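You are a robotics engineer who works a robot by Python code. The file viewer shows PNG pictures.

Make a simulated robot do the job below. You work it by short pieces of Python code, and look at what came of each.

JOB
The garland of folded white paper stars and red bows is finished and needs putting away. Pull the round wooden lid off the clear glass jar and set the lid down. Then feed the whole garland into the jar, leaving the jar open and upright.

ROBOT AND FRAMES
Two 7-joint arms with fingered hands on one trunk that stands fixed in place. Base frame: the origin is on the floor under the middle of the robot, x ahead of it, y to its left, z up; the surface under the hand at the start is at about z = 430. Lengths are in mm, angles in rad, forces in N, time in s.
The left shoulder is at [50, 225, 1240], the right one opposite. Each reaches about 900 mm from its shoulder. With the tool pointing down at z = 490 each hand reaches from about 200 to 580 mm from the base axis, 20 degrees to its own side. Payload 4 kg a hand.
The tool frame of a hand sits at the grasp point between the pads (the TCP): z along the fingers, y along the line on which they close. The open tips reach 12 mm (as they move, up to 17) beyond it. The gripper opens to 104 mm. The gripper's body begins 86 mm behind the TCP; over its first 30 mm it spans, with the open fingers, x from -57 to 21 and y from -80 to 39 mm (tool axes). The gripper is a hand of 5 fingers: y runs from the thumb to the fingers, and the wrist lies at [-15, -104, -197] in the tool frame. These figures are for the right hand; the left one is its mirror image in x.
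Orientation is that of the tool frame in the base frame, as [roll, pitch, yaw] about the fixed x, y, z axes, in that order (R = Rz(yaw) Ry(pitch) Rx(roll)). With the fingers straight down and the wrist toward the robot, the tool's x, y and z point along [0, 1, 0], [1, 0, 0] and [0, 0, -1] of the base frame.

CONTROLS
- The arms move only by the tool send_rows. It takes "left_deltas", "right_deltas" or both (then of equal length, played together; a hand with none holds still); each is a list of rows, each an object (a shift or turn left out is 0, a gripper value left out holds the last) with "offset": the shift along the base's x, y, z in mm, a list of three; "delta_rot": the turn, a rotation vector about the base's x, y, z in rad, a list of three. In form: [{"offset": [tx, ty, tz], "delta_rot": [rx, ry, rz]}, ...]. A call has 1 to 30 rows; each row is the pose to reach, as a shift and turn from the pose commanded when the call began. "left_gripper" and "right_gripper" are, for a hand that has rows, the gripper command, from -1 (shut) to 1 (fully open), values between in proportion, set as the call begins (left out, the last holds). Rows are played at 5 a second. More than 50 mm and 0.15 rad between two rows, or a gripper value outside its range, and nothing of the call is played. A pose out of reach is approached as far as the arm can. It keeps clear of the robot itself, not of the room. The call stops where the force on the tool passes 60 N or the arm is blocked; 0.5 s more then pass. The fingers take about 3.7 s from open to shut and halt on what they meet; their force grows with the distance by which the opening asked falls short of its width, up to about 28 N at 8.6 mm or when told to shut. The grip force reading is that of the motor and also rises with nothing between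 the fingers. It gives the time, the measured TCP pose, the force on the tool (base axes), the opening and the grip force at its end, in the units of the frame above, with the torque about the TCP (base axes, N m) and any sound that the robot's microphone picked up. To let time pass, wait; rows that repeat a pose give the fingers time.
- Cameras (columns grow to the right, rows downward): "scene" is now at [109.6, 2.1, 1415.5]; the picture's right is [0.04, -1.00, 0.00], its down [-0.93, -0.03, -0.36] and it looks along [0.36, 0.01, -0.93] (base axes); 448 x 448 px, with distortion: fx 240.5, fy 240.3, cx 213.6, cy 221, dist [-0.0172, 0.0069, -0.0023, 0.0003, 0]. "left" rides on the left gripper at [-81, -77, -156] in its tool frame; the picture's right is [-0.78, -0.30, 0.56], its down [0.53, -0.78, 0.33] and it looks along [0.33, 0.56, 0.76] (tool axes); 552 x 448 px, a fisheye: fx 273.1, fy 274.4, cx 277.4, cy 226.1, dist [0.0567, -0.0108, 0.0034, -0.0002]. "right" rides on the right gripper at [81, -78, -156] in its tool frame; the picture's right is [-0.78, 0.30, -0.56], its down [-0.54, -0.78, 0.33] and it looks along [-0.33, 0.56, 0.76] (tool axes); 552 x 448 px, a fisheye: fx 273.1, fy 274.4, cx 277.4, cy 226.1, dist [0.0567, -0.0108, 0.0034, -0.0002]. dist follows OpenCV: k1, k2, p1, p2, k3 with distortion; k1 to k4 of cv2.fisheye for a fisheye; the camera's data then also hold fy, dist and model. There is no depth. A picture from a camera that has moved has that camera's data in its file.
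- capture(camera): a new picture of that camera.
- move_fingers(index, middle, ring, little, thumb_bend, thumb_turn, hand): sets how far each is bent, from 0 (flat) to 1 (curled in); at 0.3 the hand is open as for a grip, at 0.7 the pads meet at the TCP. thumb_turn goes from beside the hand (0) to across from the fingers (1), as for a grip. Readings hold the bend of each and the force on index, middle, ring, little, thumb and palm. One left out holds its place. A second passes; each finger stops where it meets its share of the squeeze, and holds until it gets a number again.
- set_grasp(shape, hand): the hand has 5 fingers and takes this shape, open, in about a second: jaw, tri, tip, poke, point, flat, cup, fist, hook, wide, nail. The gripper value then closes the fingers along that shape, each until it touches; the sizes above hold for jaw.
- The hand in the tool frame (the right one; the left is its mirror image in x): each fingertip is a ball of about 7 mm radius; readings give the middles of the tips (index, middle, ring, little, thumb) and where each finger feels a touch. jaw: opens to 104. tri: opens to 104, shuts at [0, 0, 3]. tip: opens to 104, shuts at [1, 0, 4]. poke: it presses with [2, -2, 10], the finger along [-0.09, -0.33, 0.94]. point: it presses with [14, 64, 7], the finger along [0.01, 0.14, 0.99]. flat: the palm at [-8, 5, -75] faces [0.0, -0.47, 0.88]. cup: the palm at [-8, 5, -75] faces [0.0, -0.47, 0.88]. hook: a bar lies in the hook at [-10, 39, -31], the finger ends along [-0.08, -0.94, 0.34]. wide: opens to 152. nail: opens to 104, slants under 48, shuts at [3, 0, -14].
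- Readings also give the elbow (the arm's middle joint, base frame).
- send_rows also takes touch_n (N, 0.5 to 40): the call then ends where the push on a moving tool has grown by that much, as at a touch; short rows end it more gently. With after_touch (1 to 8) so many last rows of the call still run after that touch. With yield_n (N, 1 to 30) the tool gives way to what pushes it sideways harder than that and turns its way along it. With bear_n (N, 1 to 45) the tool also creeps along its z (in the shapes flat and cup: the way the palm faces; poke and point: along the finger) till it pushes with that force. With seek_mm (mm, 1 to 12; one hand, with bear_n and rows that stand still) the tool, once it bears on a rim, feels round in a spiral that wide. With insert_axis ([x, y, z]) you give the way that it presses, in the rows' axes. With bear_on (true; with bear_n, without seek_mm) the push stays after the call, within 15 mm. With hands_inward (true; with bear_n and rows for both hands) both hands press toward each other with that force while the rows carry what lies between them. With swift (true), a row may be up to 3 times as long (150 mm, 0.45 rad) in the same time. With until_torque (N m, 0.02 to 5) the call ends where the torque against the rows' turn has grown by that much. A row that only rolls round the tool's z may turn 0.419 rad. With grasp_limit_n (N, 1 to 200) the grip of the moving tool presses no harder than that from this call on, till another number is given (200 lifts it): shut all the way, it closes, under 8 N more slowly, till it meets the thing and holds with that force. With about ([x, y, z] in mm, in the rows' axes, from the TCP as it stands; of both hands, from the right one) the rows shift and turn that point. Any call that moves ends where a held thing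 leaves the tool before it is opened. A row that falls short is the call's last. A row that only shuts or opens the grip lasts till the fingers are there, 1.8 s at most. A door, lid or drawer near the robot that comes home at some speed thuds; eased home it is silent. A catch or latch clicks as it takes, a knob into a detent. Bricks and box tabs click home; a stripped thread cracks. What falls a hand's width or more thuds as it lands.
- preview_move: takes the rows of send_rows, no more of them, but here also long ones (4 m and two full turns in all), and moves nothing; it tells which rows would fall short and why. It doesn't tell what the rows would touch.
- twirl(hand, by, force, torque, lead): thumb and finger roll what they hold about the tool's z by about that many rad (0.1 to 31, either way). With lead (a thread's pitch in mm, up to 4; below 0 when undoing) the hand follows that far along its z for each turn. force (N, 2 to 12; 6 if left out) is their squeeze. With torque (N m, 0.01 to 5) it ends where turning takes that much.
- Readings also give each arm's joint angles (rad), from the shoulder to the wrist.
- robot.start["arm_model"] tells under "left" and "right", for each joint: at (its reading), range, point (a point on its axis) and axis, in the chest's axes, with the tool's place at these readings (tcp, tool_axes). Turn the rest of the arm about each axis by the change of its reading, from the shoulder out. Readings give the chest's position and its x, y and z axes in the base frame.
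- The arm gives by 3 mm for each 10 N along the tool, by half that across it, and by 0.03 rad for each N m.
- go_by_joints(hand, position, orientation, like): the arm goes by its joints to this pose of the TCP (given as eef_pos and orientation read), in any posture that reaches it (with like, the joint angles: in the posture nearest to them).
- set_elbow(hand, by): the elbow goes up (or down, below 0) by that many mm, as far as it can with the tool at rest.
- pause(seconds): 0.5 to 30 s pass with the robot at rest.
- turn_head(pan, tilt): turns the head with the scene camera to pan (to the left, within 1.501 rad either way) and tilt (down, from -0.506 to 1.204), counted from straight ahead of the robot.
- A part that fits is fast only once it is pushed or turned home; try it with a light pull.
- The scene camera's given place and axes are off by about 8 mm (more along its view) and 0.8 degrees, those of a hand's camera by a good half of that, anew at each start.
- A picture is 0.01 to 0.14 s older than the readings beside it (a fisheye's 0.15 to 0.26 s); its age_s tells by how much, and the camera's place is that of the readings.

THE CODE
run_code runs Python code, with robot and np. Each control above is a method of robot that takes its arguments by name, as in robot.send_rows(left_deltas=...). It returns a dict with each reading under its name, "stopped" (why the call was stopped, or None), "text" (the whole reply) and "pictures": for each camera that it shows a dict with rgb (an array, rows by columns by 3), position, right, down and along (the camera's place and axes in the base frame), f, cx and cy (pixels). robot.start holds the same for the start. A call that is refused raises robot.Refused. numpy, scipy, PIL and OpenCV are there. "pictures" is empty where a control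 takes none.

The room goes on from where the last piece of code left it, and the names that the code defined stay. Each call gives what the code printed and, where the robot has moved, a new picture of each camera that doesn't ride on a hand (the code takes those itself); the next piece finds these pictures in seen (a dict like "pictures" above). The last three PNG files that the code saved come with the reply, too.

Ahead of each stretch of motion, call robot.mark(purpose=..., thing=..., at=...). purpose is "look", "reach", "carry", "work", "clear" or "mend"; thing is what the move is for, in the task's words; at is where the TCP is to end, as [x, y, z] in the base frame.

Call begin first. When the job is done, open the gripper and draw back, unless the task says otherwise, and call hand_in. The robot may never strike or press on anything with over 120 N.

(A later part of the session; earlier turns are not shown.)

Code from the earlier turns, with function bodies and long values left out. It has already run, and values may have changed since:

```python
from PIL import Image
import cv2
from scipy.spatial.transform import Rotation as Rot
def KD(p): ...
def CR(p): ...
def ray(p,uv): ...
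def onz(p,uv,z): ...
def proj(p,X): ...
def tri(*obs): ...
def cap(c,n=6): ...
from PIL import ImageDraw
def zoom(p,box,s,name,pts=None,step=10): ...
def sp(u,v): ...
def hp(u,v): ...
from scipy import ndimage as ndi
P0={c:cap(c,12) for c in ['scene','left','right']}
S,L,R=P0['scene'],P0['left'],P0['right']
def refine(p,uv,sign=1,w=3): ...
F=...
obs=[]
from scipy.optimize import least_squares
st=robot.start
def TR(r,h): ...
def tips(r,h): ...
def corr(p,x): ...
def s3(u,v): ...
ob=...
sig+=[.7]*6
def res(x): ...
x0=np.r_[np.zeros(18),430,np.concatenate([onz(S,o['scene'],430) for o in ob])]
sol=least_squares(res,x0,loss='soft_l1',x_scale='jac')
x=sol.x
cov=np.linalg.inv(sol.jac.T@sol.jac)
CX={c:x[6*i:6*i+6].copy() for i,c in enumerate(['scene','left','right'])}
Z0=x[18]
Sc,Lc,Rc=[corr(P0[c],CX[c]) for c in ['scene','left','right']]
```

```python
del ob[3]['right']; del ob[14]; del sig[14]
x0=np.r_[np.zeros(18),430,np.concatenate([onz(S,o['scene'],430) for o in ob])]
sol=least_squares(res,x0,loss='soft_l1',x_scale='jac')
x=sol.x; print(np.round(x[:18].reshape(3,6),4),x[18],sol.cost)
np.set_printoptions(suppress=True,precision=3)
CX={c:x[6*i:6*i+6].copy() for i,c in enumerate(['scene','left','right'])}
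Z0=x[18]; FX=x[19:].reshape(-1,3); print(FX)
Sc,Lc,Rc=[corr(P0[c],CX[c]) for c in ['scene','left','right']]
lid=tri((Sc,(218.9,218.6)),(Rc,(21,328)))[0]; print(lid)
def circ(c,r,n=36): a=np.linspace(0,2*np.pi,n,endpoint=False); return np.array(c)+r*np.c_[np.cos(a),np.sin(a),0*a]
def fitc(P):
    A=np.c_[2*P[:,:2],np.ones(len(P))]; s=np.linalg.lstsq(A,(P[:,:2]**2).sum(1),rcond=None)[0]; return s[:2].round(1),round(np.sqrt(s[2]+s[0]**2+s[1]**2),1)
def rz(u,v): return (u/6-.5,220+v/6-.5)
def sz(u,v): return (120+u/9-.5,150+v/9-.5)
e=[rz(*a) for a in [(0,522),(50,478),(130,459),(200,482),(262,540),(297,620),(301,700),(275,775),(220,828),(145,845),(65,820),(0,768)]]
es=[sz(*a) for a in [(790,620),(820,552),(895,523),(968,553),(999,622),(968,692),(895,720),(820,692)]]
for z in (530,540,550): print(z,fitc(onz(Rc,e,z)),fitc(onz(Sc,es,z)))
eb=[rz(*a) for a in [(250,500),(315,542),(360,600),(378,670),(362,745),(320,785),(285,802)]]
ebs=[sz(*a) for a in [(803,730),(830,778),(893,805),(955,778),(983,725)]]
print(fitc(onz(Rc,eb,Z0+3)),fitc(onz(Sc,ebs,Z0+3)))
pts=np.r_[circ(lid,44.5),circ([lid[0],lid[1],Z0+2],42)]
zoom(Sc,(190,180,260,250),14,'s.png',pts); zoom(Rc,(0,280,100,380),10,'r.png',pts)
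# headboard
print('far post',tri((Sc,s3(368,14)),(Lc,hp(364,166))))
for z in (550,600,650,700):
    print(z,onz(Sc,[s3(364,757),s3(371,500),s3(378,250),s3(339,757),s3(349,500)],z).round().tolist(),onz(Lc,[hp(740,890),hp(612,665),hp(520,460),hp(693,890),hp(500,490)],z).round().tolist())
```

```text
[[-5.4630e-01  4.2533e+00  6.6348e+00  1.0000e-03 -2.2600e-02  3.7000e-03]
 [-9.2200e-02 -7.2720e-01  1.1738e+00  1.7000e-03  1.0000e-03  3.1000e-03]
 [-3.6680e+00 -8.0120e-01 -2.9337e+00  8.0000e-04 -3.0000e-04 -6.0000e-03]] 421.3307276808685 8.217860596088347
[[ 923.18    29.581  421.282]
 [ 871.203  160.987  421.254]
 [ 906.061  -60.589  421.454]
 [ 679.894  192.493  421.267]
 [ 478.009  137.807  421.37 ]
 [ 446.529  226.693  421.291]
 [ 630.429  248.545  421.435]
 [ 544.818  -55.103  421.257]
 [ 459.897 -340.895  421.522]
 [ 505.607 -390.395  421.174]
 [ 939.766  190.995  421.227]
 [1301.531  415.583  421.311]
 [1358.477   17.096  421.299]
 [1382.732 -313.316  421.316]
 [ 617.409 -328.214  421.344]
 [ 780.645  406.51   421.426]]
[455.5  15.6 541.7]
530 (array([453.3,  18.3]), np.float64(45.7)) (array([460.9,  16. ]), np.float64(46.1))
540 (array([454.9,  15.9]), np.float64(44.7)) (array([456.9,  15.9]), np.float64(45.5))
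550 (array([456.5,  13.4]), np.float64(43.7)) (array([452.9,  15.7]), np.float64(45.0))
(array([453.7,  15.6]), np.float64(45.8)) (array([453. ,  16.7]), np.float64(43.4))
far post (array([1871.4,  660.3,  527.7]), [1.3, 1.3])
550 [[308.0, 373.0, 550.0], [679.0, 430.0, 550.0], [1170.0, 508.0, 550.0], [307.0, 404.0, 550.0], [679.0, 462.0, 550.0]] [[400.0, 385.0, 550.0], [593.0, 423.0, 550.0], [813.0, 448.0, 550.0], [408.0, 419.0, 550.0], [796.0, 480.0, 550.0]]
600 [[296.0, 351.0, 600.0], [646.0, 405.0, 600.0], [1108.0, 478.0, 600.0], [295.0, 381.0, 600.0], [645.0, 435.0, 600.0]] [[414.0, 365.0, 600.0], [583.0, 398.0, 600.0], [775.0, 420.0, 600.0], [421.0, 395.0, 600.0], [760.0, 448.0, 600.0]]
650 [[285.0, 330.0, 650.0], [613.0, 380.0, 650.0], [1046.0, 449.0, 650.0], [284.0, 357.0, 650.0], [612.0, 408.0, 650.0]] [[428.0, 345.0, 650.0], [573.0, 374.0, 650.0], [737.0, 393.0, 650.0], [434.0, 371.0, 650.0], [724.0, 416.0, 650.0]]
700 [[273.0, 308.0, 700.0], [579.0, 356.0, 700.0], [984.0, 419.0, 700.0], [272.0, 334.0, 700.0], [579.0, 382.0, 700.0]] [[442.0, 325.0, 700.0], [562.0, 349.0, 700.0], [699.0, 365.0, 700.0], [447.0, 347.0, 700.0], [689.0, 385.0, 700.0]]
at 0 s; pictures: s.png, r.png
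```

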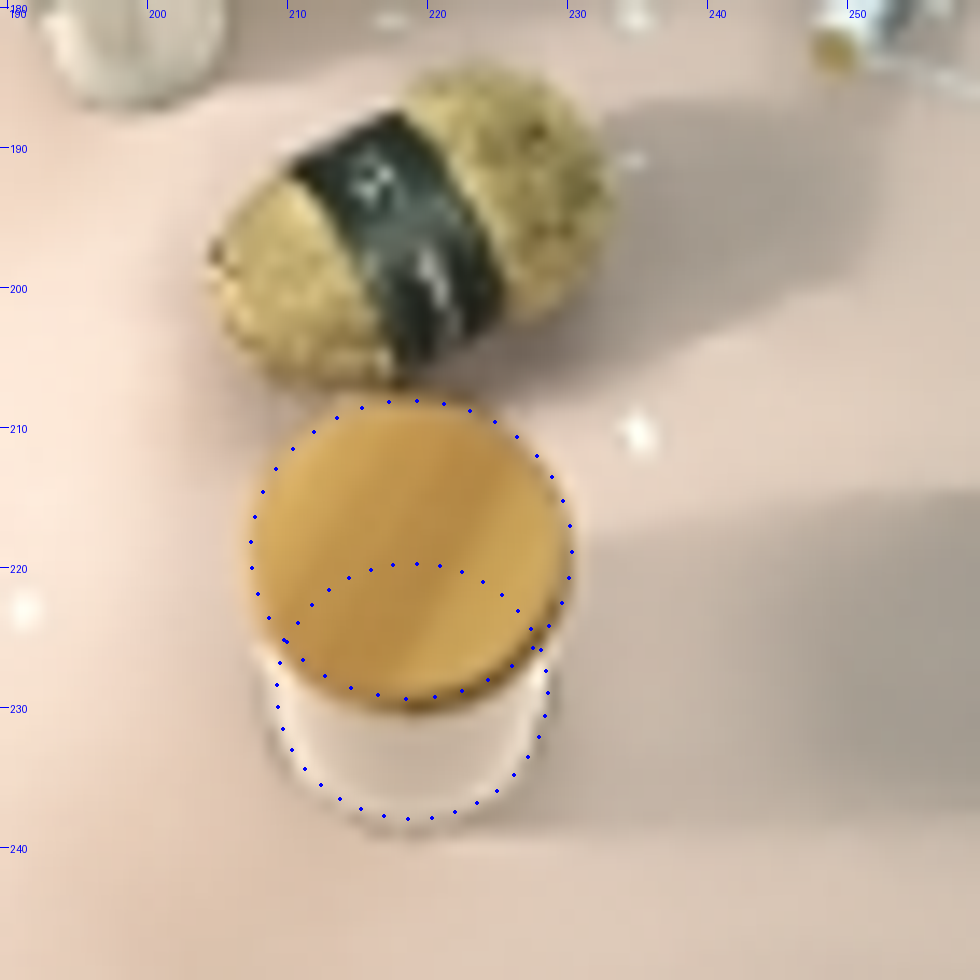

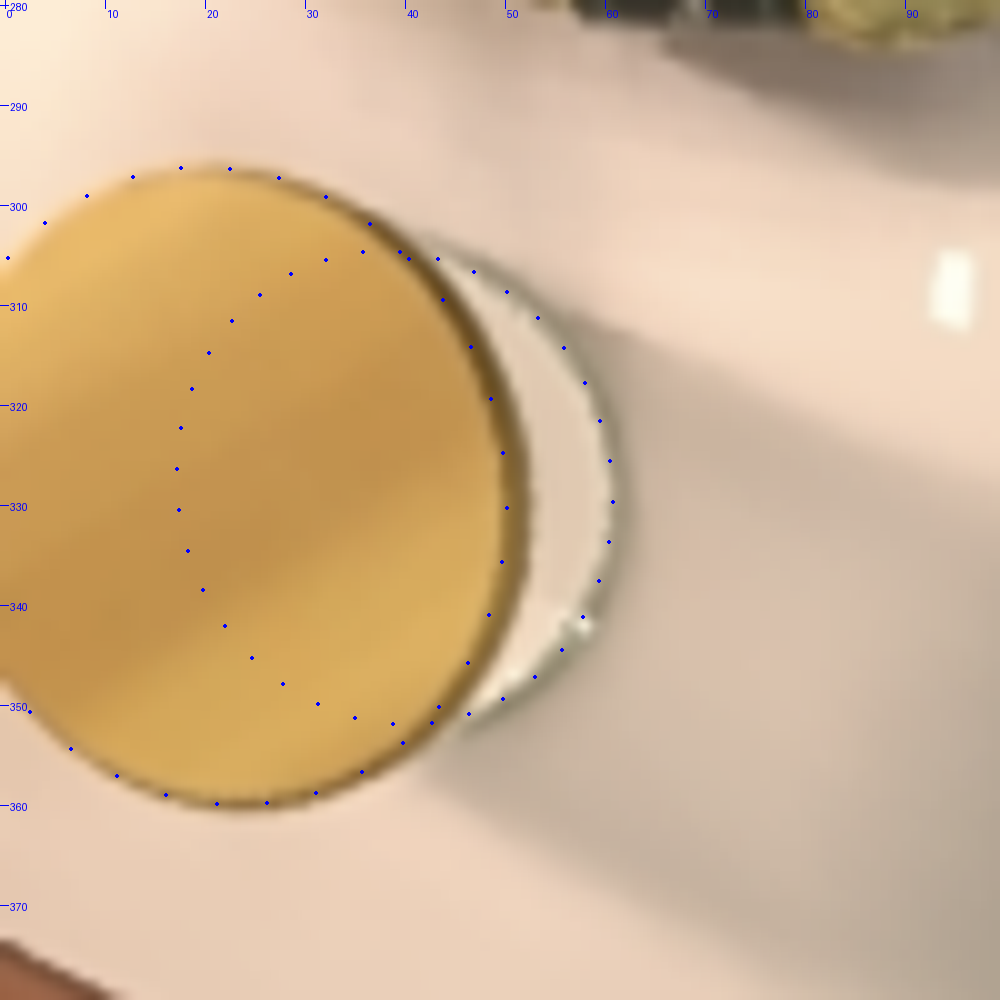

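```python
print('star1',tri((Sc,(154.3,206.2)),(Lc,(396.5,328))))
print('end star',tri((Sc,(135.8,222)),(Lc,(375,383.5))))
print('red dot',tri((Sc,(144,214.8)),(Lc,(384.5,361.3))))
print('tail1',tri((Sc,(144.5,225.5)),(Lc,(398.7,383.8))))
print('tail2',tri((Sc,(151.8,220.3)),(Lc,(408.5,363.3))))
print('tail3',tri((Sc,(159.8,208.2)),(Lc,(410,325.5))))
print('yarn',tri((Sc,(218.8,195.8)),(Lc,hp(1052,442)),(Rc,(74,261))))
print('yarn outline',onz(Sc,[(204.5,199),(207,204.5),(212,207),(218,207),(226,203),(232,197),(232,190),(223,184)],460).round())
print('glass rim',tri((Sc,(197,167.7)),(Lc,hp(906,378)),(Rc,hp(124,348))))
print('edge',onz(Sc,[sp(170,897),sp(400,882),sp(700,857),sp(950,850),sp(1100,828),sp(1430,793)],Z0).round())
def Rtool(az_y,tilt=0,pitch=0):
    # y axis azimuth; tilt about tool y; pitch about tool x
    R0=np.array([[0,1,0],[1,0,0],[0,0,-1.]]).T
    return Rot.from_euler('z',az_y,degrees=True).as_matrix()@R0@Rot.from_euler('y',tilt,degrees=True).as_matrix()@Rot.from_euler('x',pitch,degrees=True).as_matrix()
CMD={h:TR(st,h) for h in ['left','right']}
def row(h,p,Rm):
    t,R0=CMD[h]; return {'offset':(np.array(p)-t).tolist(),'delta_rot':Rot.from_matrix(Rm@R0.T).as_rotvec().tolist()}
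SH={'left':np.array([50,225,1240.]),'right':np.array([50,-225,1240.])}
WR={'left':np.array([15,-104.4,-197.3]),'right':np.array([-15,-104.4,-197.3])}
def reach(h,p,Rm): return round(float(np.linalg.norm(np.array(p)+Rm@WR[h]-SH[h])),1)
for p,Rm in [((510,345,430),Rtool(15)),((440,300,428),Rtool(10)),((425,290,428),Rtool(10)),((410,280,428),Rtool(10)),((453,19,498),Rtool(28,-45)),((453,19,498),Rtool(28,-48))]:
    print(p,Rm[:,2].round(2),reach('left',p,Rm),robot.preview_move(left_deltas=[row('left',p,Rm)])['text'])
```

```text
star1 (array([550.8, 308.6, 431.4]), [0.9, 0.9])
end star (array([473.2, 383.6, 427.5]), [0.6, 0.6])
red dot (array([505.2, 349.5, 436. ]), [1.0, 1.0])
tail1 (array([457.4, 342.3, 429.3]), [1.0, 1.0])
tail2 (array([484.3, 313.7, 425.7]), [0.2, 0.2])
tail3 (array([544.7, 285. , 424.3]), [0.4, 0.4])
yarn (array([593.2,  20.2, 462.3]), [1.9, 1.1, 1.7])
yarn outline [[579.  83. 460.]
 [553.  71. 460.]
 [541.  48. 460.]
 [542.  22. 460.]
 [562. -12. 460.]
 [592. -37. 460.]
 [627. -37. 460.]
 [656.   4. 460.]]
glass rim (array([684.9, 115.2, 537.3]), [2.7, 1.6, 1.7])
edge [[ 310.  351.  421.]
 [ 327.  190.  421.]
 [ 352.  -18.  421.]
 [ 363. -192.  421.]
 [ 382. -297.  421.]
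 [ 415. -530.  421.]]
(510, 345, 430) [ 0.  0. -1.] 716.4 left hand would fall short: row 1 (row 1: the arm is stretched; short by 48.0 mm and 0.035 rad; no clear posture reaches the last pose from here)
left fingertips at the last pose, as now bent (base frame): [[568.0, 354.0, 427.0], [565.0, 371.0, 426.0], [561.0, 387.0, 430.0], [554.0, 401.0, 449.0], [454.0, 329.0, 428.0]]
(440, 300, 428) [ 0.  0. -1.] 681.2 every row is in reach
left fingertips at the last pose, as now bent (base frame): [[499.0, 304.0, 425.0], [497.0, 321.0, 424.0], [495.0, 338.0, 428.0], [489.0, 352.0, 447.0], [382.0, 289.0, 426.0]]
(425, 290, 428) [ 0.  0. -1.] 674.0 every row is in reach
left fingertips at the last pose, as now bent (base frame): [[484.0, 294.0, 425.0], [482.0, 311.0, 424.0], [480.0, 328.0, 428.0], [474.0, 342.0, 447.0], [367.0, 279.0, 426.0]]
(410, 280, 428) [ 0.  0. -1.] 667.3 every row is in reach
left fingertips at the last pose, as now bent (base frame): [[469.0, 284.0, 425.0], [467.0, 301.0, 424.0], [465.0, 318.0, 428.0], [459.0, 332.0, 447.0], [352.0, 269.0, 426.0]]
(453, 19, 498) [ 0.33 -0.62 -0.71] 669.8 every row is in reach
left fingertips at the last pose, as now bent (base frame): [[508.0, 40.0, 500.0], [503.0, 51.0, 487.0], [497.0, 64.0, 478.0], [483.0, 84.0, 481.0], [402.0, -10.0, 497.0]]
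(453, 19, 498) [ 0.35 -0.66 -0.67] 675.1 every row is in reach
left fingertips at the last pose, as now bent (base frame): [[508.0, 40.0, 500.0], [504.0, 50.0, 487.0], [498.0, 63.0, 477.0], [484.0, 83.0, 478.0], [402.0, -10.0, 497.0]]
at 0 s; pictures: scene
```

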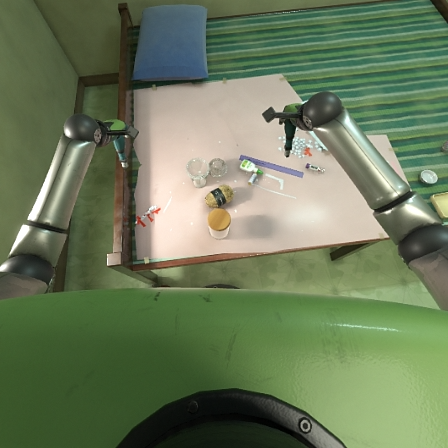

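```python
J=np.array([455,16.])
for azl,tl,zl,azr,tr_ in [(28,-47,498,22,0),(28,-47,498,28,0),(28,-45,492,22,0)]:
    RL=Rtool(azl,tl); RR=Rtool(azr,tr_)
    pl=np.r_[J,zl]; pr=np.r_[J,540]+RR[:,0]*4
    print(reach('left',pl,RL),reach('right',pr,RR))
    print(robot.preview_move(left_deltas=[row('left',pl-100*RL[:,2],RL),row('left',pl,RL),row('left',pl,RL)],right_deltas=[row('right',pr+[0,0,100],RR),row('right',pr+[0,0,50],RR),row('right',pr,RR)])['text'])
for p in [(450,-150,441),(440,-140,438)]:
    print(reach('right',p,Rtool(12)),robot.preview_move(right_deltas=[row('right',p,Rtool(12))])['text'])
```

```text
674.5 622.1
every row is in reach
left fingertips at the last pose, as now bent (base frame): [[510.0, 37.0, 500.0], [506.0, 47.0, 487.0], [500.0, 61.0, 477.0], [486.0, 80.0, 479.0], [404.0, -13.0, 497.0]]
right fingertips at the last pose, as now bent (base frame): [[505.0, 47.0, 537.0], [513.0, 31.0, 536.0], [519.0, 16.0, 540.0], [523.0, 1.0, 559.0], [399.0, -2.0, 538.0]]
674.5 622.1
every row is in reach
left fingertips at the last pose, as now bent (base frame): [[510.0, 37.0, 500.0], [506.0, 47.0, 487.0], [500.0, 61.0, 477.0], [486.0, 80.0, 479.0], [404.0, -13.0, 497.0]]
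right fingertips at the last pose, as now bent (base frame): [[502.0, 52.0, 537.0], [511.0, 37.0, 536.0], [519.0, 22.0, 540.0], [524.0, 8.0, 559.0], [401.0, -8.0, 538.0]]
676.6 622.1
every row is in reach
left fingertips at the last pose, as now bent (base frame): [[510.0, 37.0, 494.0], [505.0, 48.0, 481.0], [499.0, 61.0, 472.0], [485.0, 81.0, 475.0], [404.0, -13.0, 491.0]]
right fingertips at the last pose, as now bent (base frame): [[505.0, 47.0, 537.0], [513.0, 31.0, 536.0], [519.0, 16.0, 540.0], [523.0, 1.0, 559.0], [399.0, -2.0, 538.0]]
673.9 every row is in reach
right fingertips at the last pose, as now bent (base frame): [[506.0, -132.0, 438.0], [510.0, -149.0, 437.0], [514.0, -165.0, 441.0], [515.0, -180.0, 460.0], [393.0, -162.0, 439.0]]
672.8 every row is in reach
right fingertips at the last pose, as now bent (base frame): [[496.0, -122.0, 435.0], [500.0, -139.0, 434.0], [504.0, -155.0, 438.0], [505.0, -170.0, 457.0], [383.0, -152.0, 436.0]]
at 0 s; pictures: scene
```

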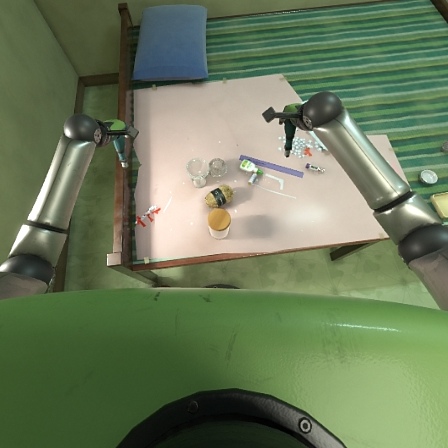

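```python
import itertools
CAM={'left':(np.array([-81,-77,-156.]),np.array([[-0.78,-0.30,0.56],[0.53,-0.78,0.33],[0.33,0.56,0.76]]).T),'right':(np.array([81,-78,-156.]),np.array([[-0.78,0.30,-0.56],[-0.54,-0.78,0.33],[-0.33,0.56,0.76]]).T)}
def cube(h,t,Rm,hw=11,d0=-2,d1=-20,n=2):
    c,A=CAM[h]; g=np.array(list(itertools.product(np.linspace(-hw,hw,n),np.linspace(-hw,hw,n),np.linspace(d0,d1,n))))
    return t+(c+g@A.T)@Rm.T
zoom(Sc,(90,100,170,180),12,'s.png',np.r_[cube('left',*TR(st,'left')),tips(st,'left')])
zoom(Sc,(250,90,330,170),12,'s2.png',np.r_[cube('right',*TR(st,'right')),tips(st,'right')])
RL=Rtool(28,-47); RR=Rtool(28,0); pr=np.r_[J,540]+RR[:,0]*4
for dz,back in [(0,0),(8,0),(15,0),(15,25),(25,25),(33,25),(33,45),(33,60)]:
    pl=np.r_[J,498+dz]+RR[:,0]*back
    print(dz,back,robot.preview_move(left_deltas=[row('left',pl-100*RL[:,2],RL),row('left',pl,RL),row('left',pl,RL)],right_deltas=[row('right',pr+[0,0,150],RR),row('right',pr+[0,0,90],RR),row('right',pr,RR)])['text'].split('\nleft fingertips')[0])
```

```text
0 0 every row is in reach
8 0 every row is in reach
15 0 every row is in reach
15 25 every row is in reach
25 25 every row is in reach
33 25 every row is in reach
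33 45 every row is in reach
33 60 every row is in reach
at 0 s; pictures: scene, s.png, s2.png
```

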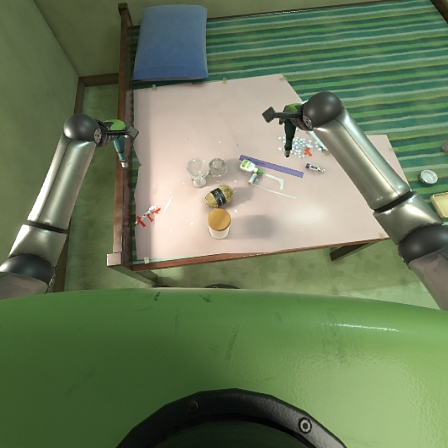

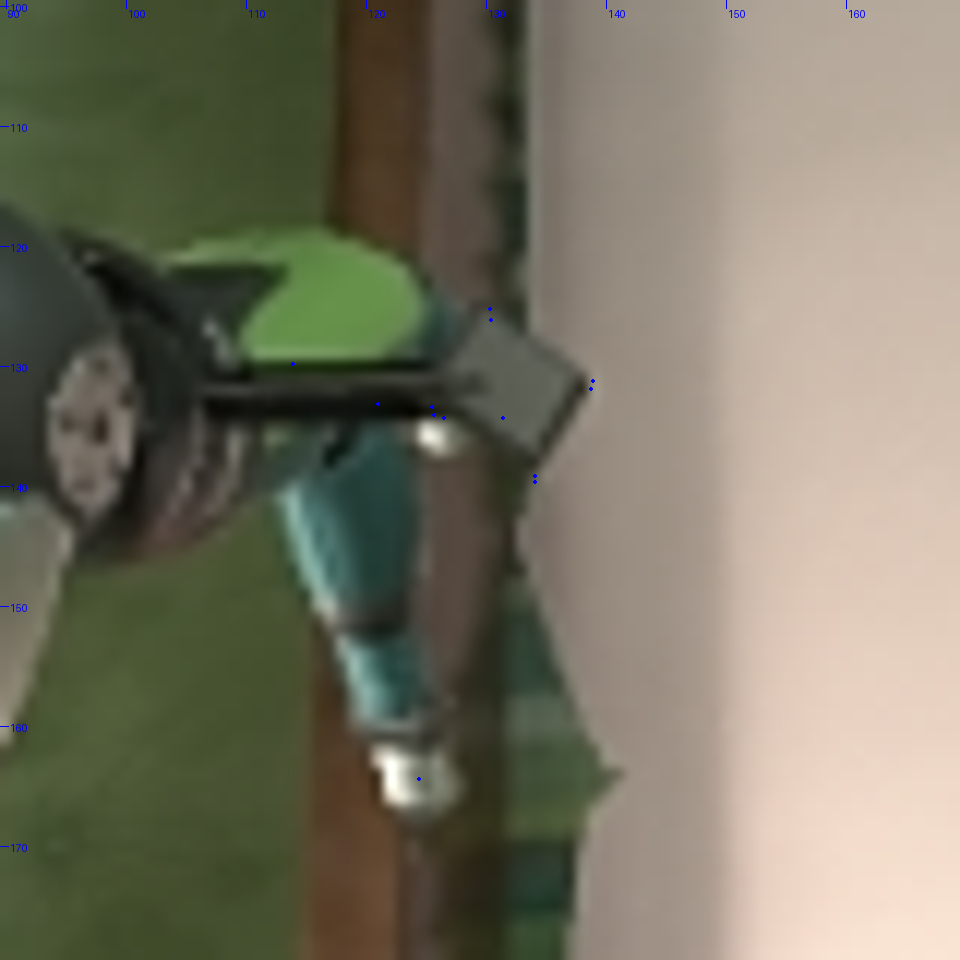

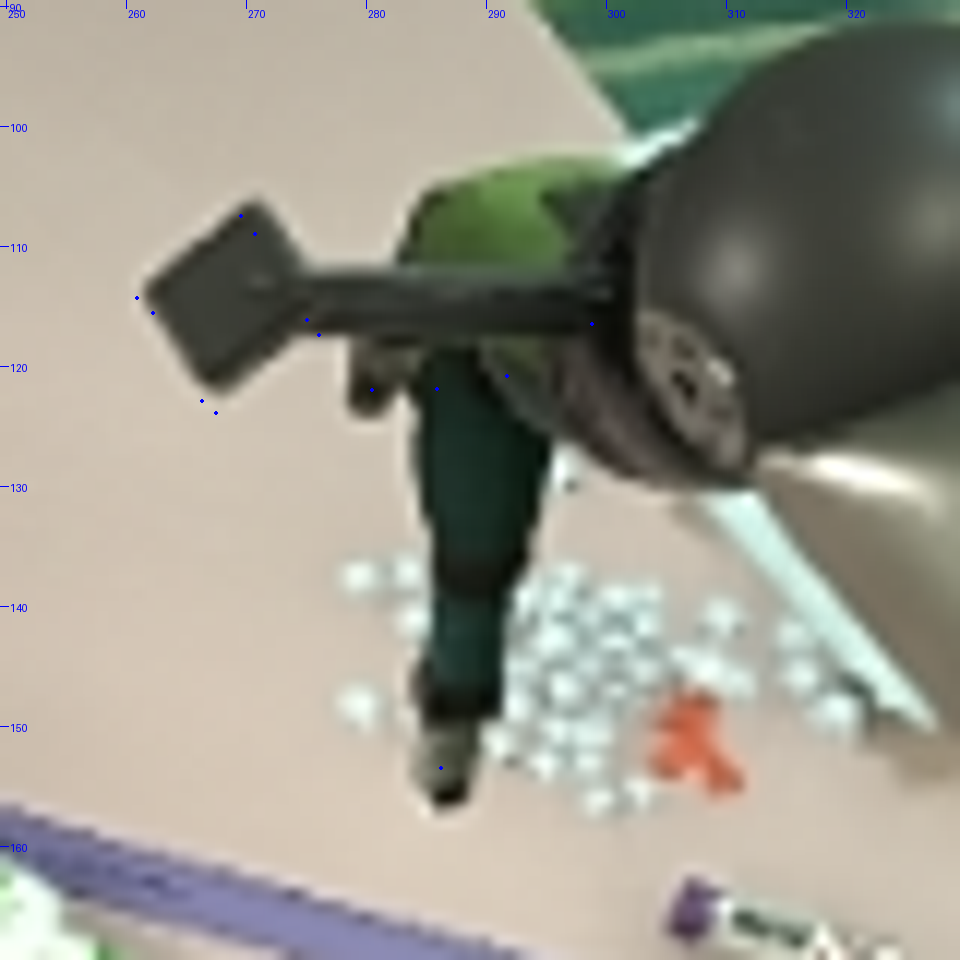

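```python
def seg(a,b,ra,rb,n=8):
    s=np.linspace(0,1,n)[:,None]; return np.c_[np.array(a)*(1-s)+np.array(b)*s,ra*(1-s)+rb*s]
def model(h,w=52):
    k=59-w
    parts={'wrist':seg((-15,-104,-197),(-15,-72,-155),43,38),
     'palm':np.r_[seg((2,-42,-116),(7,40,-72),17,15),seg((-15,-42,-116),(-15,42,-70),17,15),seg((-32,-42,-116),(-40,36,-74),17,15)],
     'fing':np.concatenate([np.r_[seg((x0,45,-66),(x0,64-k*.5,-33+dz*.5),10,9.5),seg((x0,64-k*.5,-33+dz*.5),(x1,w,4+dz),9.5,7.3)] for x0,x1,dz in [(10,6,0),(-10,-11,0),(-29,-28,-4),(-47,-43,-23)]]),
     'thumb':np.r_[seg((0,-28,-92),(0,-50,-42),19,13),seg((0,-50,-42),(0,-w,2),12,7.5)],
     'mount':seg((87,-88,-170),(20,-88,-172),6,6,14)}
    c=cube('right',np.zeros(3),np.eye(3),9,-4,-20,3); parts['cam']=np.c_[c,np.full(len(c),3.)]
    A=np.concatenate(list(parts.values())); N=sum([[k]*len(v) for k,v in parts.items()],[])
    if h=='left': A[:,0]*=-1
    return A,N
def world(h,t,Rm,w=52):
    A,N=model(h,w); A=A.copy(); A[:,:3]=t+A[:,:3]@Rm.T; return A,N
def clr(a,b,all=False):
    D=np.linalg.norm(a[0][:,None,:3]-b[0][None,:,:3],axis=2)-a[0][:,None,3]-b[0][None,:,3]
    if all:
        na,nb=np.array(a[1]),np.array(b[1]); o={(i,j):round(float(D[na==i][:,nb==j].min()),1) for i in set(a[1]) for j in set(b[1])}
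        return sorted(o.items(),key=lambda e:e[1])[:6]
    return D.min()
def jarclr(a,top):
    A=a[0]; m=A[:,2]+A[:,3]>527
    dr=np.linalg.norm(A[:,:2]-J,axis=1)-45; dz=A[:,2]-top
    d=np.where((dr>0)&(dz>0),np.hypot(dr,dz),np.maximum(dr,dz))-A[:,3]
    i=np.argmin(np.where(m,d,99)); return round(d[i],1),a[1][i]
im=Image.fromarray(Lc['rgb']).resize((1104,896),Image.BICUBIC); d=ImageDraw.Draw(im)
A,N=world('left',*TR(st,'left'),59)
for a,n in zip(A,N):
    if n in('cam','mount'): continue
    v=a[:3]-Lc['position']; v/=np.linalg.norm(v); e1=np.cross(v,[0,0,1]); e1/=np.linalg.norm(e1); e2=np.cross(v,e1)
    an=np.linspace(0,6.283,24); u=proj(Lc,a[:3]+a[3]*(np.outer(np.cos(an),e1)+np.outer(np.sin(an),e2)))*2+1
    d.line([tuple(q) for q in u],fill=(255,255,0))
im.save('l.png')
out=[]
for azl in (15,22,28,35):
  for tl in (-44,-47,-50,-53):
    for zl in (486,492,498,504,510):
      RL=Rtool(azl,tl); pl=np.r_[J,zl]+Rtool(azl)[:,0]*3
      if reach('left',pl,RL)>679: continue
      a=world('left',pl,RL); jc=jarclr(a,555)
      for daz in (-10,0,10,20):
        for tr_ in (-8,0,8):
          RR=Rtool(azl+daz,tr_); pr=np.r_[J,541]+RR[:,0]*2
          c=clr(a,world('right',pr,RR,57))
          out.append((round(min(c,jc[0]+2),1),round(c,1),jc,azl,tl,zl,daz,tr_,reach('left',pl,RL)))
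out.sort(key=lambda e:-e[0])
for o in out[:25]: print(o)
```

```text
(np.float64(3.8), np.float64(8.6), (np.float64(1.8), 'thumb'), 28, -47, 492, -10, 0, 679.0)
(np.float64(3.8), np.float64(8.6), (np.float64(1.8), 'thumb'), 28, -47, 492, -10, 8, 679.0)
(np.float64(3.3), np.float64(3.3), (np.float64(1.8), 'thumb'), 28, -47, 492, 0, 8, 679.0)
(np.float64(3.0), np.float64(3.0), (np.float64(1.8), 'thumb'), 28, -47, 492, 0, 0, 679.0)
(np.float64(2.7), np.float64(2.7), (np.float64(1.8), 'thumb'), 28, -47, 492, 0, -8, 679.0)
(np.float64(2.5), np.float64(5.3), (np.float64(0.5), 'thumb'), 15, -47, 498, -10, 0, 677.4)
(np.float64(2.5), np.float64(5.2), (np.float64(0.5), 'thumb'), 15, -47, 498, -10, 8, 677.4)
(np.float64(2.5), np.float64(5.3), (np.float64(0.5), 'thumb'), 22, -47, 498, -10, 0, 674.5)
(np.float64(2.5), np.float64(5.2), (np.float64(0.5), 'thumb'), 22, -47, 498, -10, 8, 674.5)
(np.float64(2.5), np.float64(5.3), (np.float64(0.5), 'thumb'), 28, -47, 498, -10, 0, 673.5)
(np.float64(2.5), np.float64(5.2), (np.float64(0.5), 'thumb'), 28, -47, 498, -10, 8, 673.5)
(np.float64(2.5), np.float64(5.3), (np.float64(0.5), 'thumb'), 35, -47, 498, -10, 0, 674.2)
(np.float64(2.5), np.float64(5.2), (np.float64(0.5), 'thumb'), 35, -47, 498, -10, 8, 674.2)
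(np.float64(2.0), np.float64(3.2), (np.float64(0.0), 'thumb'), 15, -44, 498, -10, 0, 671.7)
(np.float64(2.0), np.float64(3.1), (np.float64(0.0), 'thumb'), 15, -44, 498, -10, 8, 671.7)
(np.float64(2.0), np.float64(3.2), (np.float64(0.0), 'thumb'), 22, -44, 498, -10, 0, 669.2)
(np.float64(2.0), np.float64(3.1), (np.float64(0.0), 'thumb'), 22, -44, 498, -10, 8, 669.2)
(np.float64(2.0), np.float64(3.2), (np.float64(0.0), 'thumb'), 28, -44, 498, -10, 0, 668.5)
(np.float64(2.0), np.float64(3.1), (np.float64(0.0), 'thumb'), 28, -44, 498, -10, 8, 668.5)
(np.float64(2.0), np.float64(2.0), (np.float64(1.8), 'thumb'), 28, -47, 492, -10, -8, 679.0)
(np.float64(2.0), np.float64(3.2), (np.float64(0.0), 'thumb'), 35, -44, 498, -10, 0, 669.4)
(np.float64(2.0), np.float64(3.1), (np.float64(0.0), 'thumb'), 35, -44, 498, -10, 8, 669.4)
(np.float64(1.8), np.float64(3.5), (np.float64(-0.2), 'thumb'), 15, -50, 504, -10, -8, 678.1)
(np.float64(1.8), np.float64(3.5), (np.float64(-0.2), 'thumb'), 15, -50, 504, -10, 0, 678.1)
(np.float64(1.8), np.float64(3.6), (np.float64(-0.2), 'thumb'), 15, -50, 504, -10, 8, 678.1)
at 0 s; pictures: l.png
```

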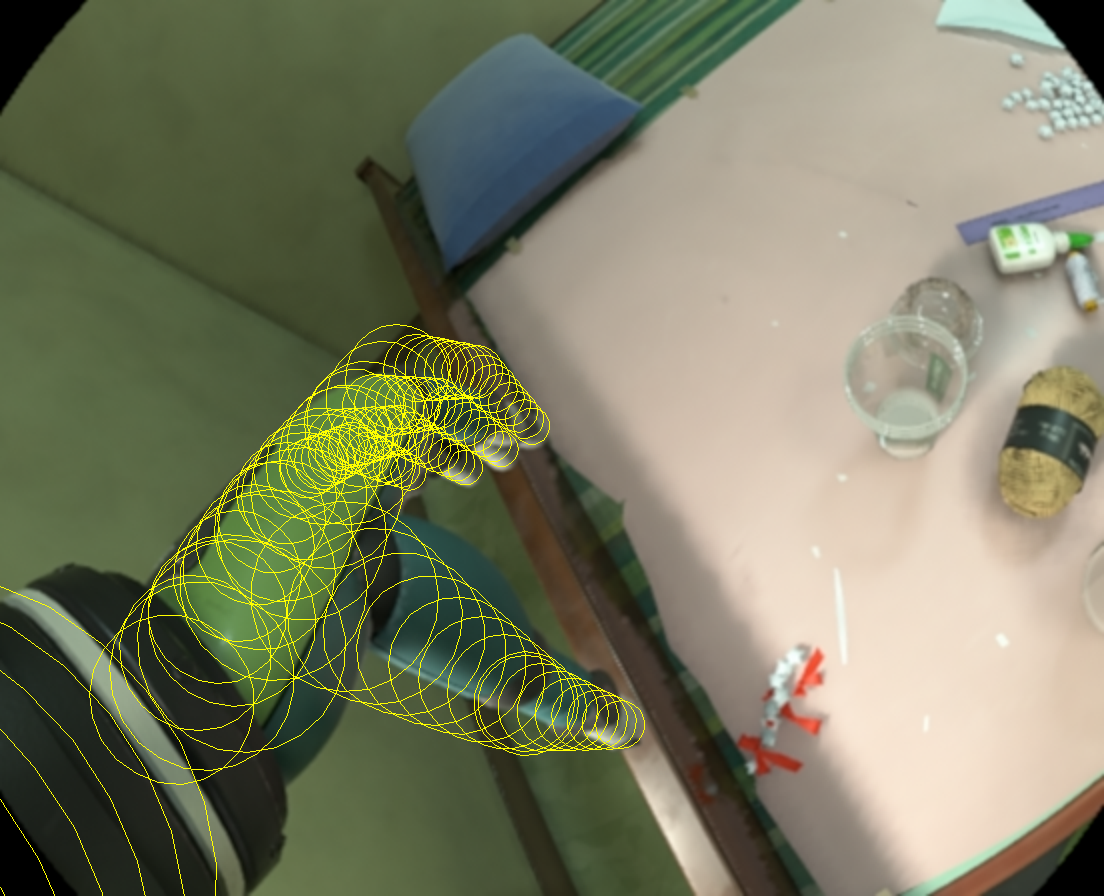

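```python
t,Rm=TR(st,'left')
def intool(uv,x):
    o=Rm.T@(Lc['position']-t); d=Rm.T@ray(Lc,hp(*uv)); return (o+d*(x-o[0])/d[0]).round()
def rad(u1,u2,X): return round(np.linalg.norm(ray(Lc,hp(*u1))-ray(Lc,hp(*u2)))/2*np.linalg.norm(t+Rm@X-Lc['position']),1)
for a,b in [((400,518),(370,640)),((470,552),(410,675)),((512,600),(455,690)),((548,648),(505,708)),((585,668),(555,730)),((630,702),(612,748))]:
    m=(np.array(a)+b)/2
    for x_ in (0,-6): X=intool(m,x_); print(X,rad(a,b,X),end='   ')
    print()
for a,b in [((400,370),(395,430)),((440,380),(432,436)),((485,393),(470,443)),((515,402),(505,446))]:
    m=(np.array(a)+b)/2
    for x_ in (-6,-12): X=intool(m,x_); print(X,rad(a,b,X),end='   ')
    print()
print(tri((Lc,hp(526,678)),(Sc,(120.3,151)))[0]@Rm-t@Rm)
print(tri((Lc,hp(440,613)),(Sc,(118.7,141)))[0]@Rm-t@Rm)
```

```text
[  0. -22. -81.] 13.6   [ -6. -26. -86.] 12.6   
[  0. -28. -65.] 15.9   [ -6. -31. -72.] 14.7   
[  0. -35. -52.] 13.1   [ -6. -38. -60.] 12.1   
[  0. -43. -39.] 9.5   [ -6. -46. -47.] 8.8   
[  0. -49. -21.] 9.7   [ -6. -51. -31.] 9.0   
[  0. -59.   2.] 7.7   [ -6. -60.  -9.] 7.1   
[ -6.  31. -72.] 8.3   [-12.  23. -79.] 7.6   
[ -6.  37. -56.] 8.5   [-12.  28. -64.] 7.9   
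[ -6.  44. -34.] 8.8   [-12.  34. -44.] 8.1   
[ -6.  52. -13.] 8.4   [-12.  42. -25.] 7.7   
[ -4.147 -44.769 -45.376]
[ -8.663 -32.95  -74.861]
at 0 s; pictures: none, as the robot has not moved
```

```python
from scipy.spatial.transform import Slerp
from scipy.interpolate import PchipInterpolator
for h in ['left','right']:
    m=st['arm_model'][h]; CMD[h]=(np.array(m['tcp'])+[0,0,1240],Rot.from_matrix(np.array(m['tool_axes']).T).as_matrix())
LAST=st
def path(h,wps,n):
    ps=[CMD[h][0]]+[np.array(w[0],float) for w in wps]; Rs=[CMD[h][1]]+[w[1] for w in wps]
    d=[0]
    for i in range(1,len(ps)): d.append(d[-1]+max(np.linalg.norm(ps[i]-ps[i-1]),300*Rot.from_matrix(Rs[i]@Rs[i-1].T).magnitude(),1e-3))
    d=np.array(d)/d[-1]; u=np.arange(1,n+1)/n; s=np.clip(.35*u+.65*(3*u**2-2*u**3),0,1)
    pp=PchipInterpolator(d,np.array(ps))(s); rr=Slerp(d,Rot.from_matrix(Rs))(s).as_matrix()
    return list(zip(pp,rr))
def show(r,h):
    print('stopped',r['stopped'],'t',r['time'])
    for k in ['eef_pos','orientation','wrist_force','torque','opening','gripper_force','bend','finger forces','fingertips']: print(' ',k,np.array(r[h+'_'+k]).tolist())
    for l in r['text'].split('\n'):
        if not l.startswith(('left_','right_','chest','head','time')) or 'mean' in l or 'touch' in l: print('  >',l)
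def send(h,poses,grip=None,quiet=False,**kw):
    global LAST
    a={h+'_deltas':[row(h,p,Rm) for p,Rm in poses]}
    if grip is not None: a[h+'_gripper']=grip
    r=robot.send_rows(**a,**kw); LAST=r
    CMD[h]=TR(r,h) if r['stopped'] else (np.array(poses[-1][0],float),poses[-1][1])
    if not quiet: show(r,h)
    return r
def capc(c,n=6): return corr(cap(c,n),CX[c])
RR=Rtool(14); pr=np.r_[J,542]+RR[:,0]*5
robot.mark(purpose='reach',thing='round wooden lid',at=pr.tolist())
r=send('right',path('right',[(pr+[12,-16,105],Rtool(13)),(pr+[0,0,40],RR)],15))
R1raw=cap('right'); R1=corr(R1raw,CX['right']); r1=r
zoom(R1,(0,0,552,448),2,'r.png',np.r_[circ(lid,45),circ([*J,Z0],45),FX,tips(r,'right')],step=50)
```

```text
stopped None t 3.4
  eef_pos [454.2, 21.1, 581.3]
  orientation [-3.138, 0.003, 1.815]
  wrist_force [0.5, 0.3, -0.5]
  torque [0.0, 0.01, 0.02]
  opening 103.7
  gripper_force 0.1
  bend [0.3, 0.3, 0.3, 0.3, 0.3, 0.97]
  finger forces [0.1, 0.0, 0.1, 0.0, 0.0, 0.1]
  fingertips [[5.7, 58.3, 3.4], [-11.0, 58.5, 3.7], [-27.7, 58.8, -0.5], [-43.2, 57.2, -19.2], [0.4, -59.5, 2.1]]
  > right joints allow a turn about the tool's z of: [0.524, -0.698]
at 3 s; pictures: scene, r.png
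```

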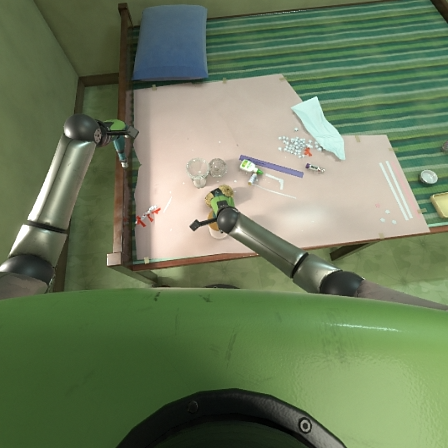

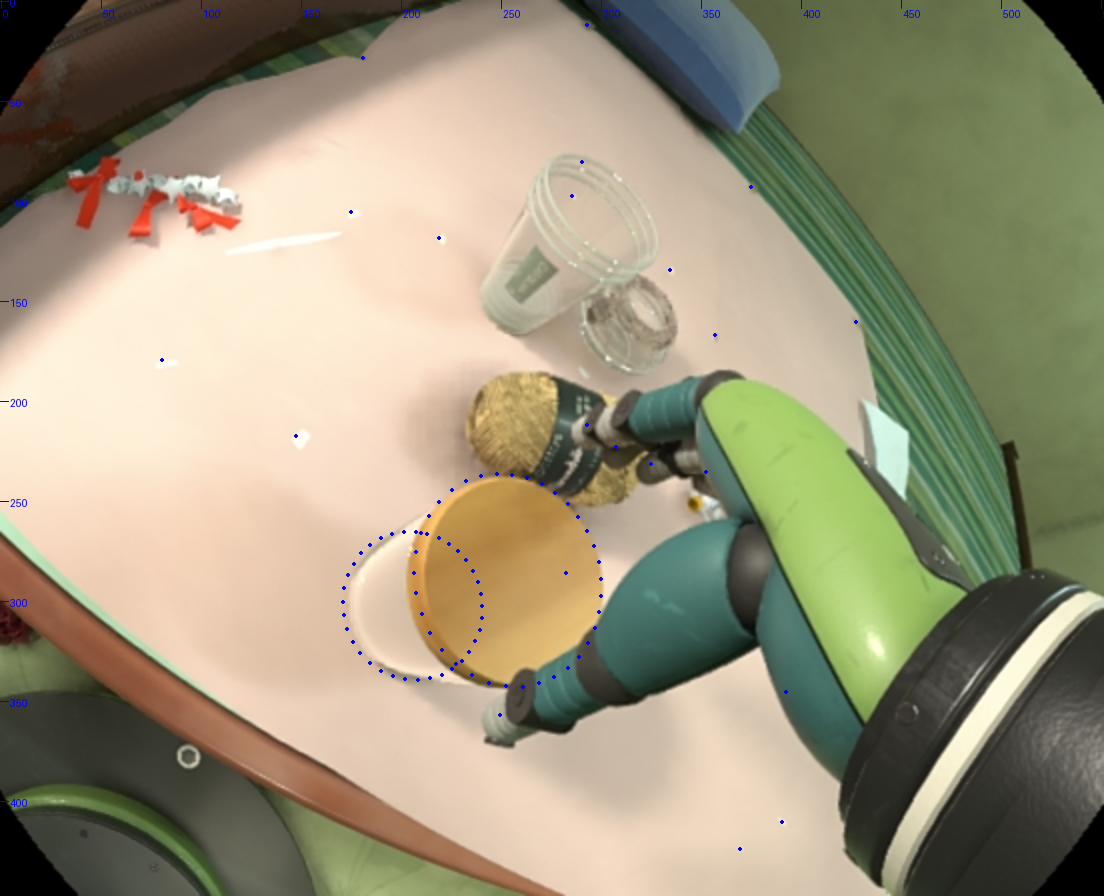

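```python
V={'scene':(P0['scene'],'scene'),'left':(P0['left'],'left'),'right':(P0['right'],'right'),'r1':(R1raw,'right')}
for k in (3,4,5,6,0,8):
    u=proj(R1,FX[k]); 
    if k==4: u=np.array(hp(301,439))
    if k==5: u=np.array(hp(167,363))
    q,a=refine(R1raw,u,1,w=6 if k in(4,5) else 3); print(k,q,q-proj(R1,FX[k]),a); ob[k]['r1']=q
ZPRI=(430,10)
def bundle():
    global CX,Z0,FX,C
    names=['scene','left','right']; vn=list(V)
    def cams(x): return {v:corr(corr(V[v][0],x[6*names.index(V[v][1]):][:6]),x[19+6*i:25+6*i]) for i,v in enumerate(vn)}
    n0=19+6*len(vn)
    def res(x):
        cs=cams(x); z0=x[18]; X=x[n0:].reshape(-1,3); r=[]
        for o,Xk,s in zip(ob,X,sig):
            for c,uv in o.items(): r+=list((proj(cs[c],Xk)-uv)/s)
            r.append((Xk[2]-z0)/.5)
        r+=list(x[0:3]/[5,5,8])+list(x[3:6]/.012)
        for i in (6,12): r+=list(x[i:i+3]/[3,3,4])+list(x[i+3:i+6]/.006)
        r+=list((x[19:n0].reshape(-1,6)/[.4,.4,.4,.001,.001,.001]).ravel())
        r+=list((proj(cs['scene'],tips(st,'left')[4])-(124.3,164))/.7)
        r+=list((proj(cs['scene'],tips(st,'right')[4])-(286.3,153.6))/.7)
        r+=list((proj(cs['left'],tips(st,'left')[4])-hp(620,722))/2)
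        r+=list((proj(cs['right'],tips(st,'right')[4])-hp(505,719))/2)
        r+=list((proj(cs['left'],tips(st,'left')[0])-hp(528,430))/2)
        r+=list((proj(cs['right'],tips(st,'right')[0])-hp(590,428))/2)
        r.append((z0-ZPRI[0])/ZPRI[1]); return np.array(r)
    x0=np.r_[np.concatenate([CX[n] for n in names]),Z0,np.zeros(6*len(vn)),FX.ravel()]
    sol=least_squares(res,x0,loss='soft_l1',x_scale='jac'); x=sol.x
    CX={c:x[6*i:6*i+6].copy() for i,c in enumerate(names)}; Z0=x[18]; FX=x[n0:].reshape(-1,3); C=cams(x)
    print(x[:18].reshape(3,6),Z0,sol.cost,np.sqrt(np.linalg.inv(sol.jac.T@sol.jac)[18,18]))
bundle()
zoom(C['r1'],(160,220,320,360),7,'r.png')
zoom(C['r1'],(20,60,140,140),10,'r2.png')
```

```text
3 [220.624 119.408] [1.693 1.097] 33.18322458536966
4 [150.203 219.012] [2.478 1.688] 33.61049565996896
5 [ 82.995 181.529] [2.3   1.818] 20.651114139079773
6 [176.775 106.584] [1.729 1.2  ] 24.5942011684257
0 [335.45  134.901] [1.041 0.561] 24.351716494808787
8 [369.795 424.157] [0.383 0.178] 17.835353097454536
[[-0.408  4.026  8.039  0.001 -0.022  0.003]
 [ 0.475 -1.467 -0.186 -0.001  0.002  0.002]
 [-5.279 -2.343 -5.215 -0.001  0.001 -0.008]] 424.13740463359875 10.351752698755348 2.450589625358164
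at 3 s; pictures: r.png, r2.png
```

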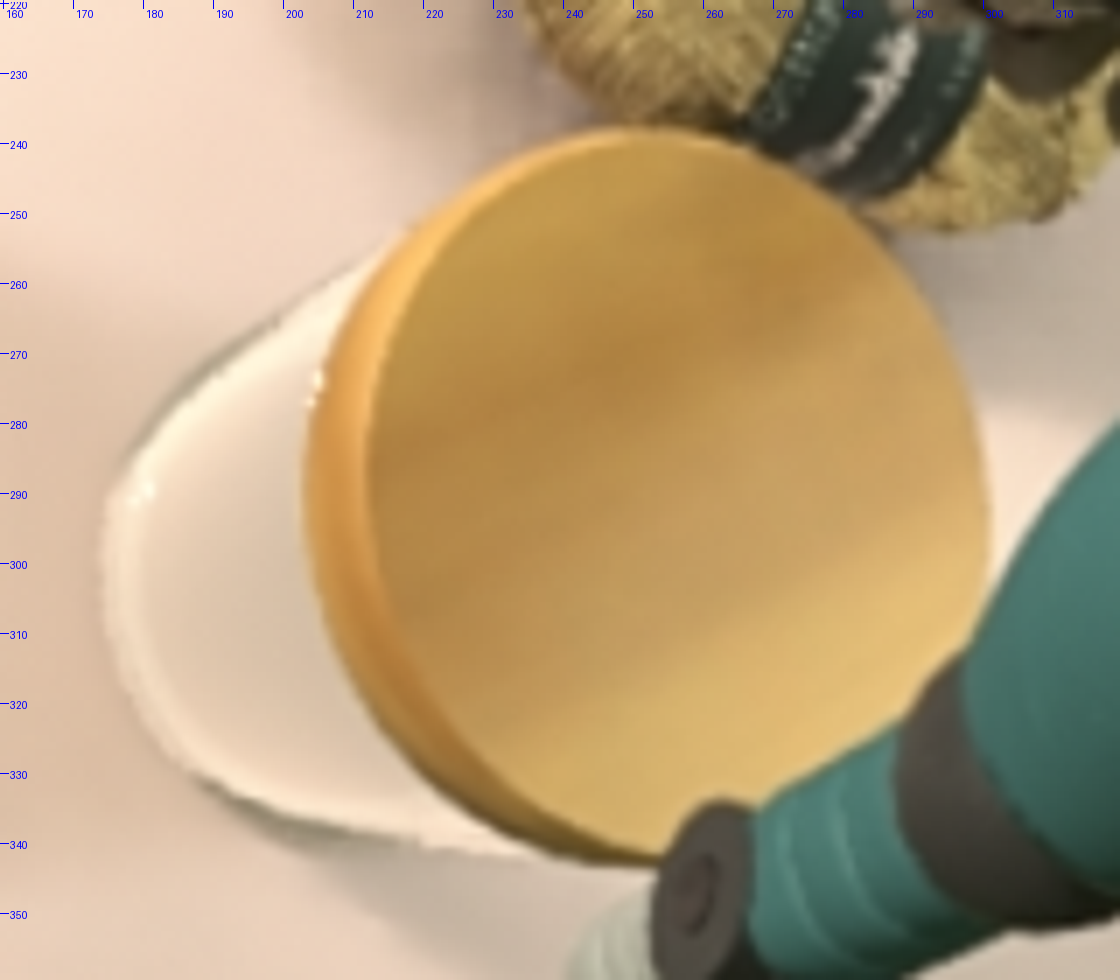

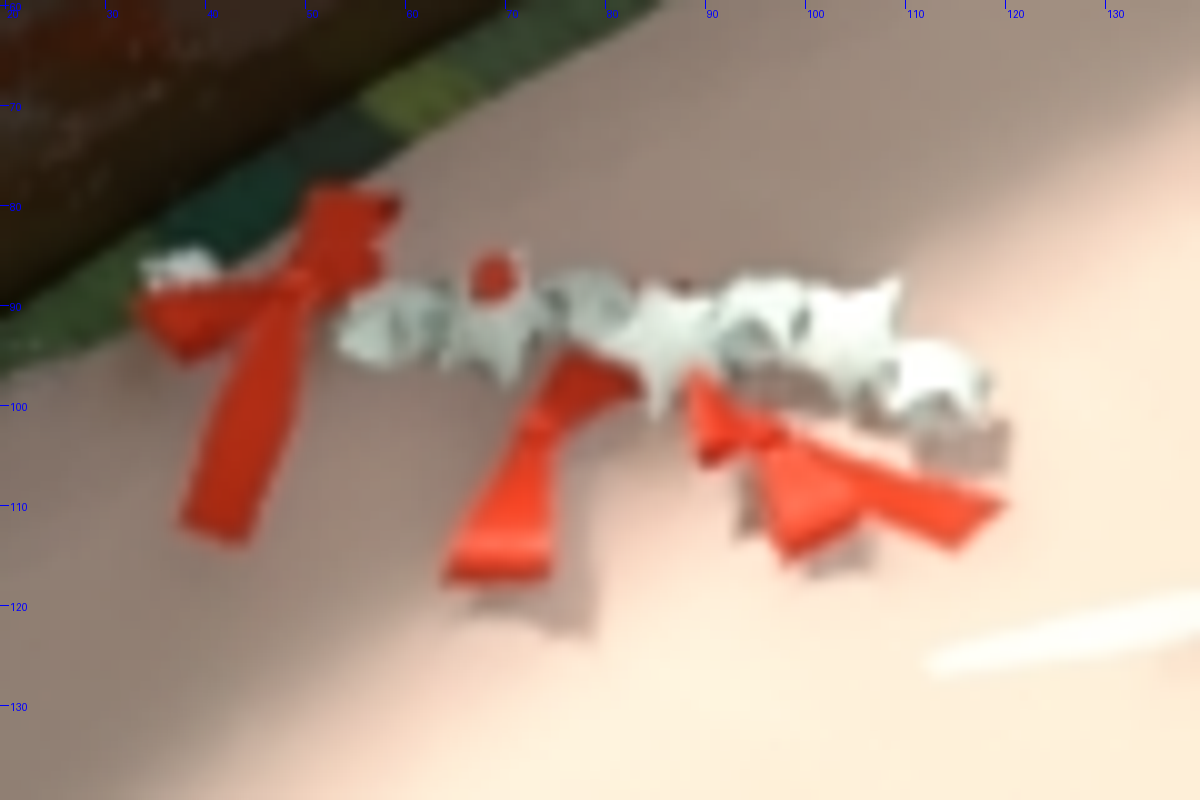

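```python
def z7(u,v): return (160+u/7-.5,220+v/7-.5)
top1=[z7(*a) for a in [(366,470),(376,370),(412,275),(480,193),(560,152),(650,138),(385,590),(440,710),(520,795),(600,843)]]
far1=[z7(*a) for a in [(760,152),(850,212),(925,305),(975,420),(991,530)]]
bot1=[z7(*a) for a in [(303,490),(320,375),(362,283),(320,615),(375,725),(450,800),(530,846)]]
jb1=[z7(*a) for a in [(101,560),(115,480),(160,415),(115,660),(160,750),(240,810)]]
def rs(x):
    cx,cy,zt,r,zb,ch,rj=x; c=np.array([cx,cy]); f=lambda p,e,z,r: list(np.linalg.norm(onz(p,e,z)[:,:2]-c,axis=1)-r)
    return np.array(f(C['r1'],top1,zt,r-ch)+f(C['r1'],far1,zt,r-ch*.8)+f(C['r1'],bot1,zb,r)+f(C['right'],e[3:9],zt,r-ch)+f(C['right'],e[:3]+e[9:],zt-ch,r)+list(np.array(f(C['scene'],es,zt-ch,r))*.4)+f(C['r1'],jb1,Z0+2,rj)+list(np.array(f(C['right'],eb,Z0+2,rj))*.5)+[(ch-1.5)*.5])
s=least_squares(rs,[455,16,542,45,530,1.5,44]); print(s.x,s.fun.round(1))
LID=s.x
```

```text
[454.76   15.662 543.695  44.997 527.682   1.325  44.605] [-0.5 -0.2  0.3  0.6  0.2 -0.1 -0.7 -0.4 -0.3  0.1  0.7  0.  -0.7 -0.7
 -0.5 -0.2 -0.   0.4  0.1  0.1 -0.2 -0.2  0.3 -0.5 -0.7 -0.1  0.9  1.4
  0.3  0.4  0.2 -0.3 -0.9  0.6 -0.2  0.4  0.9  0.5  0.2 -0.  -0.3 -0.3
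  0.   0.4 -1.  -0.   0.6 -0.4  0.4 -1.3 -0.9  0.1  1.2  0.7  0.6 -0.1]
at 3 s; pictures: none, as the robot has not moved
```

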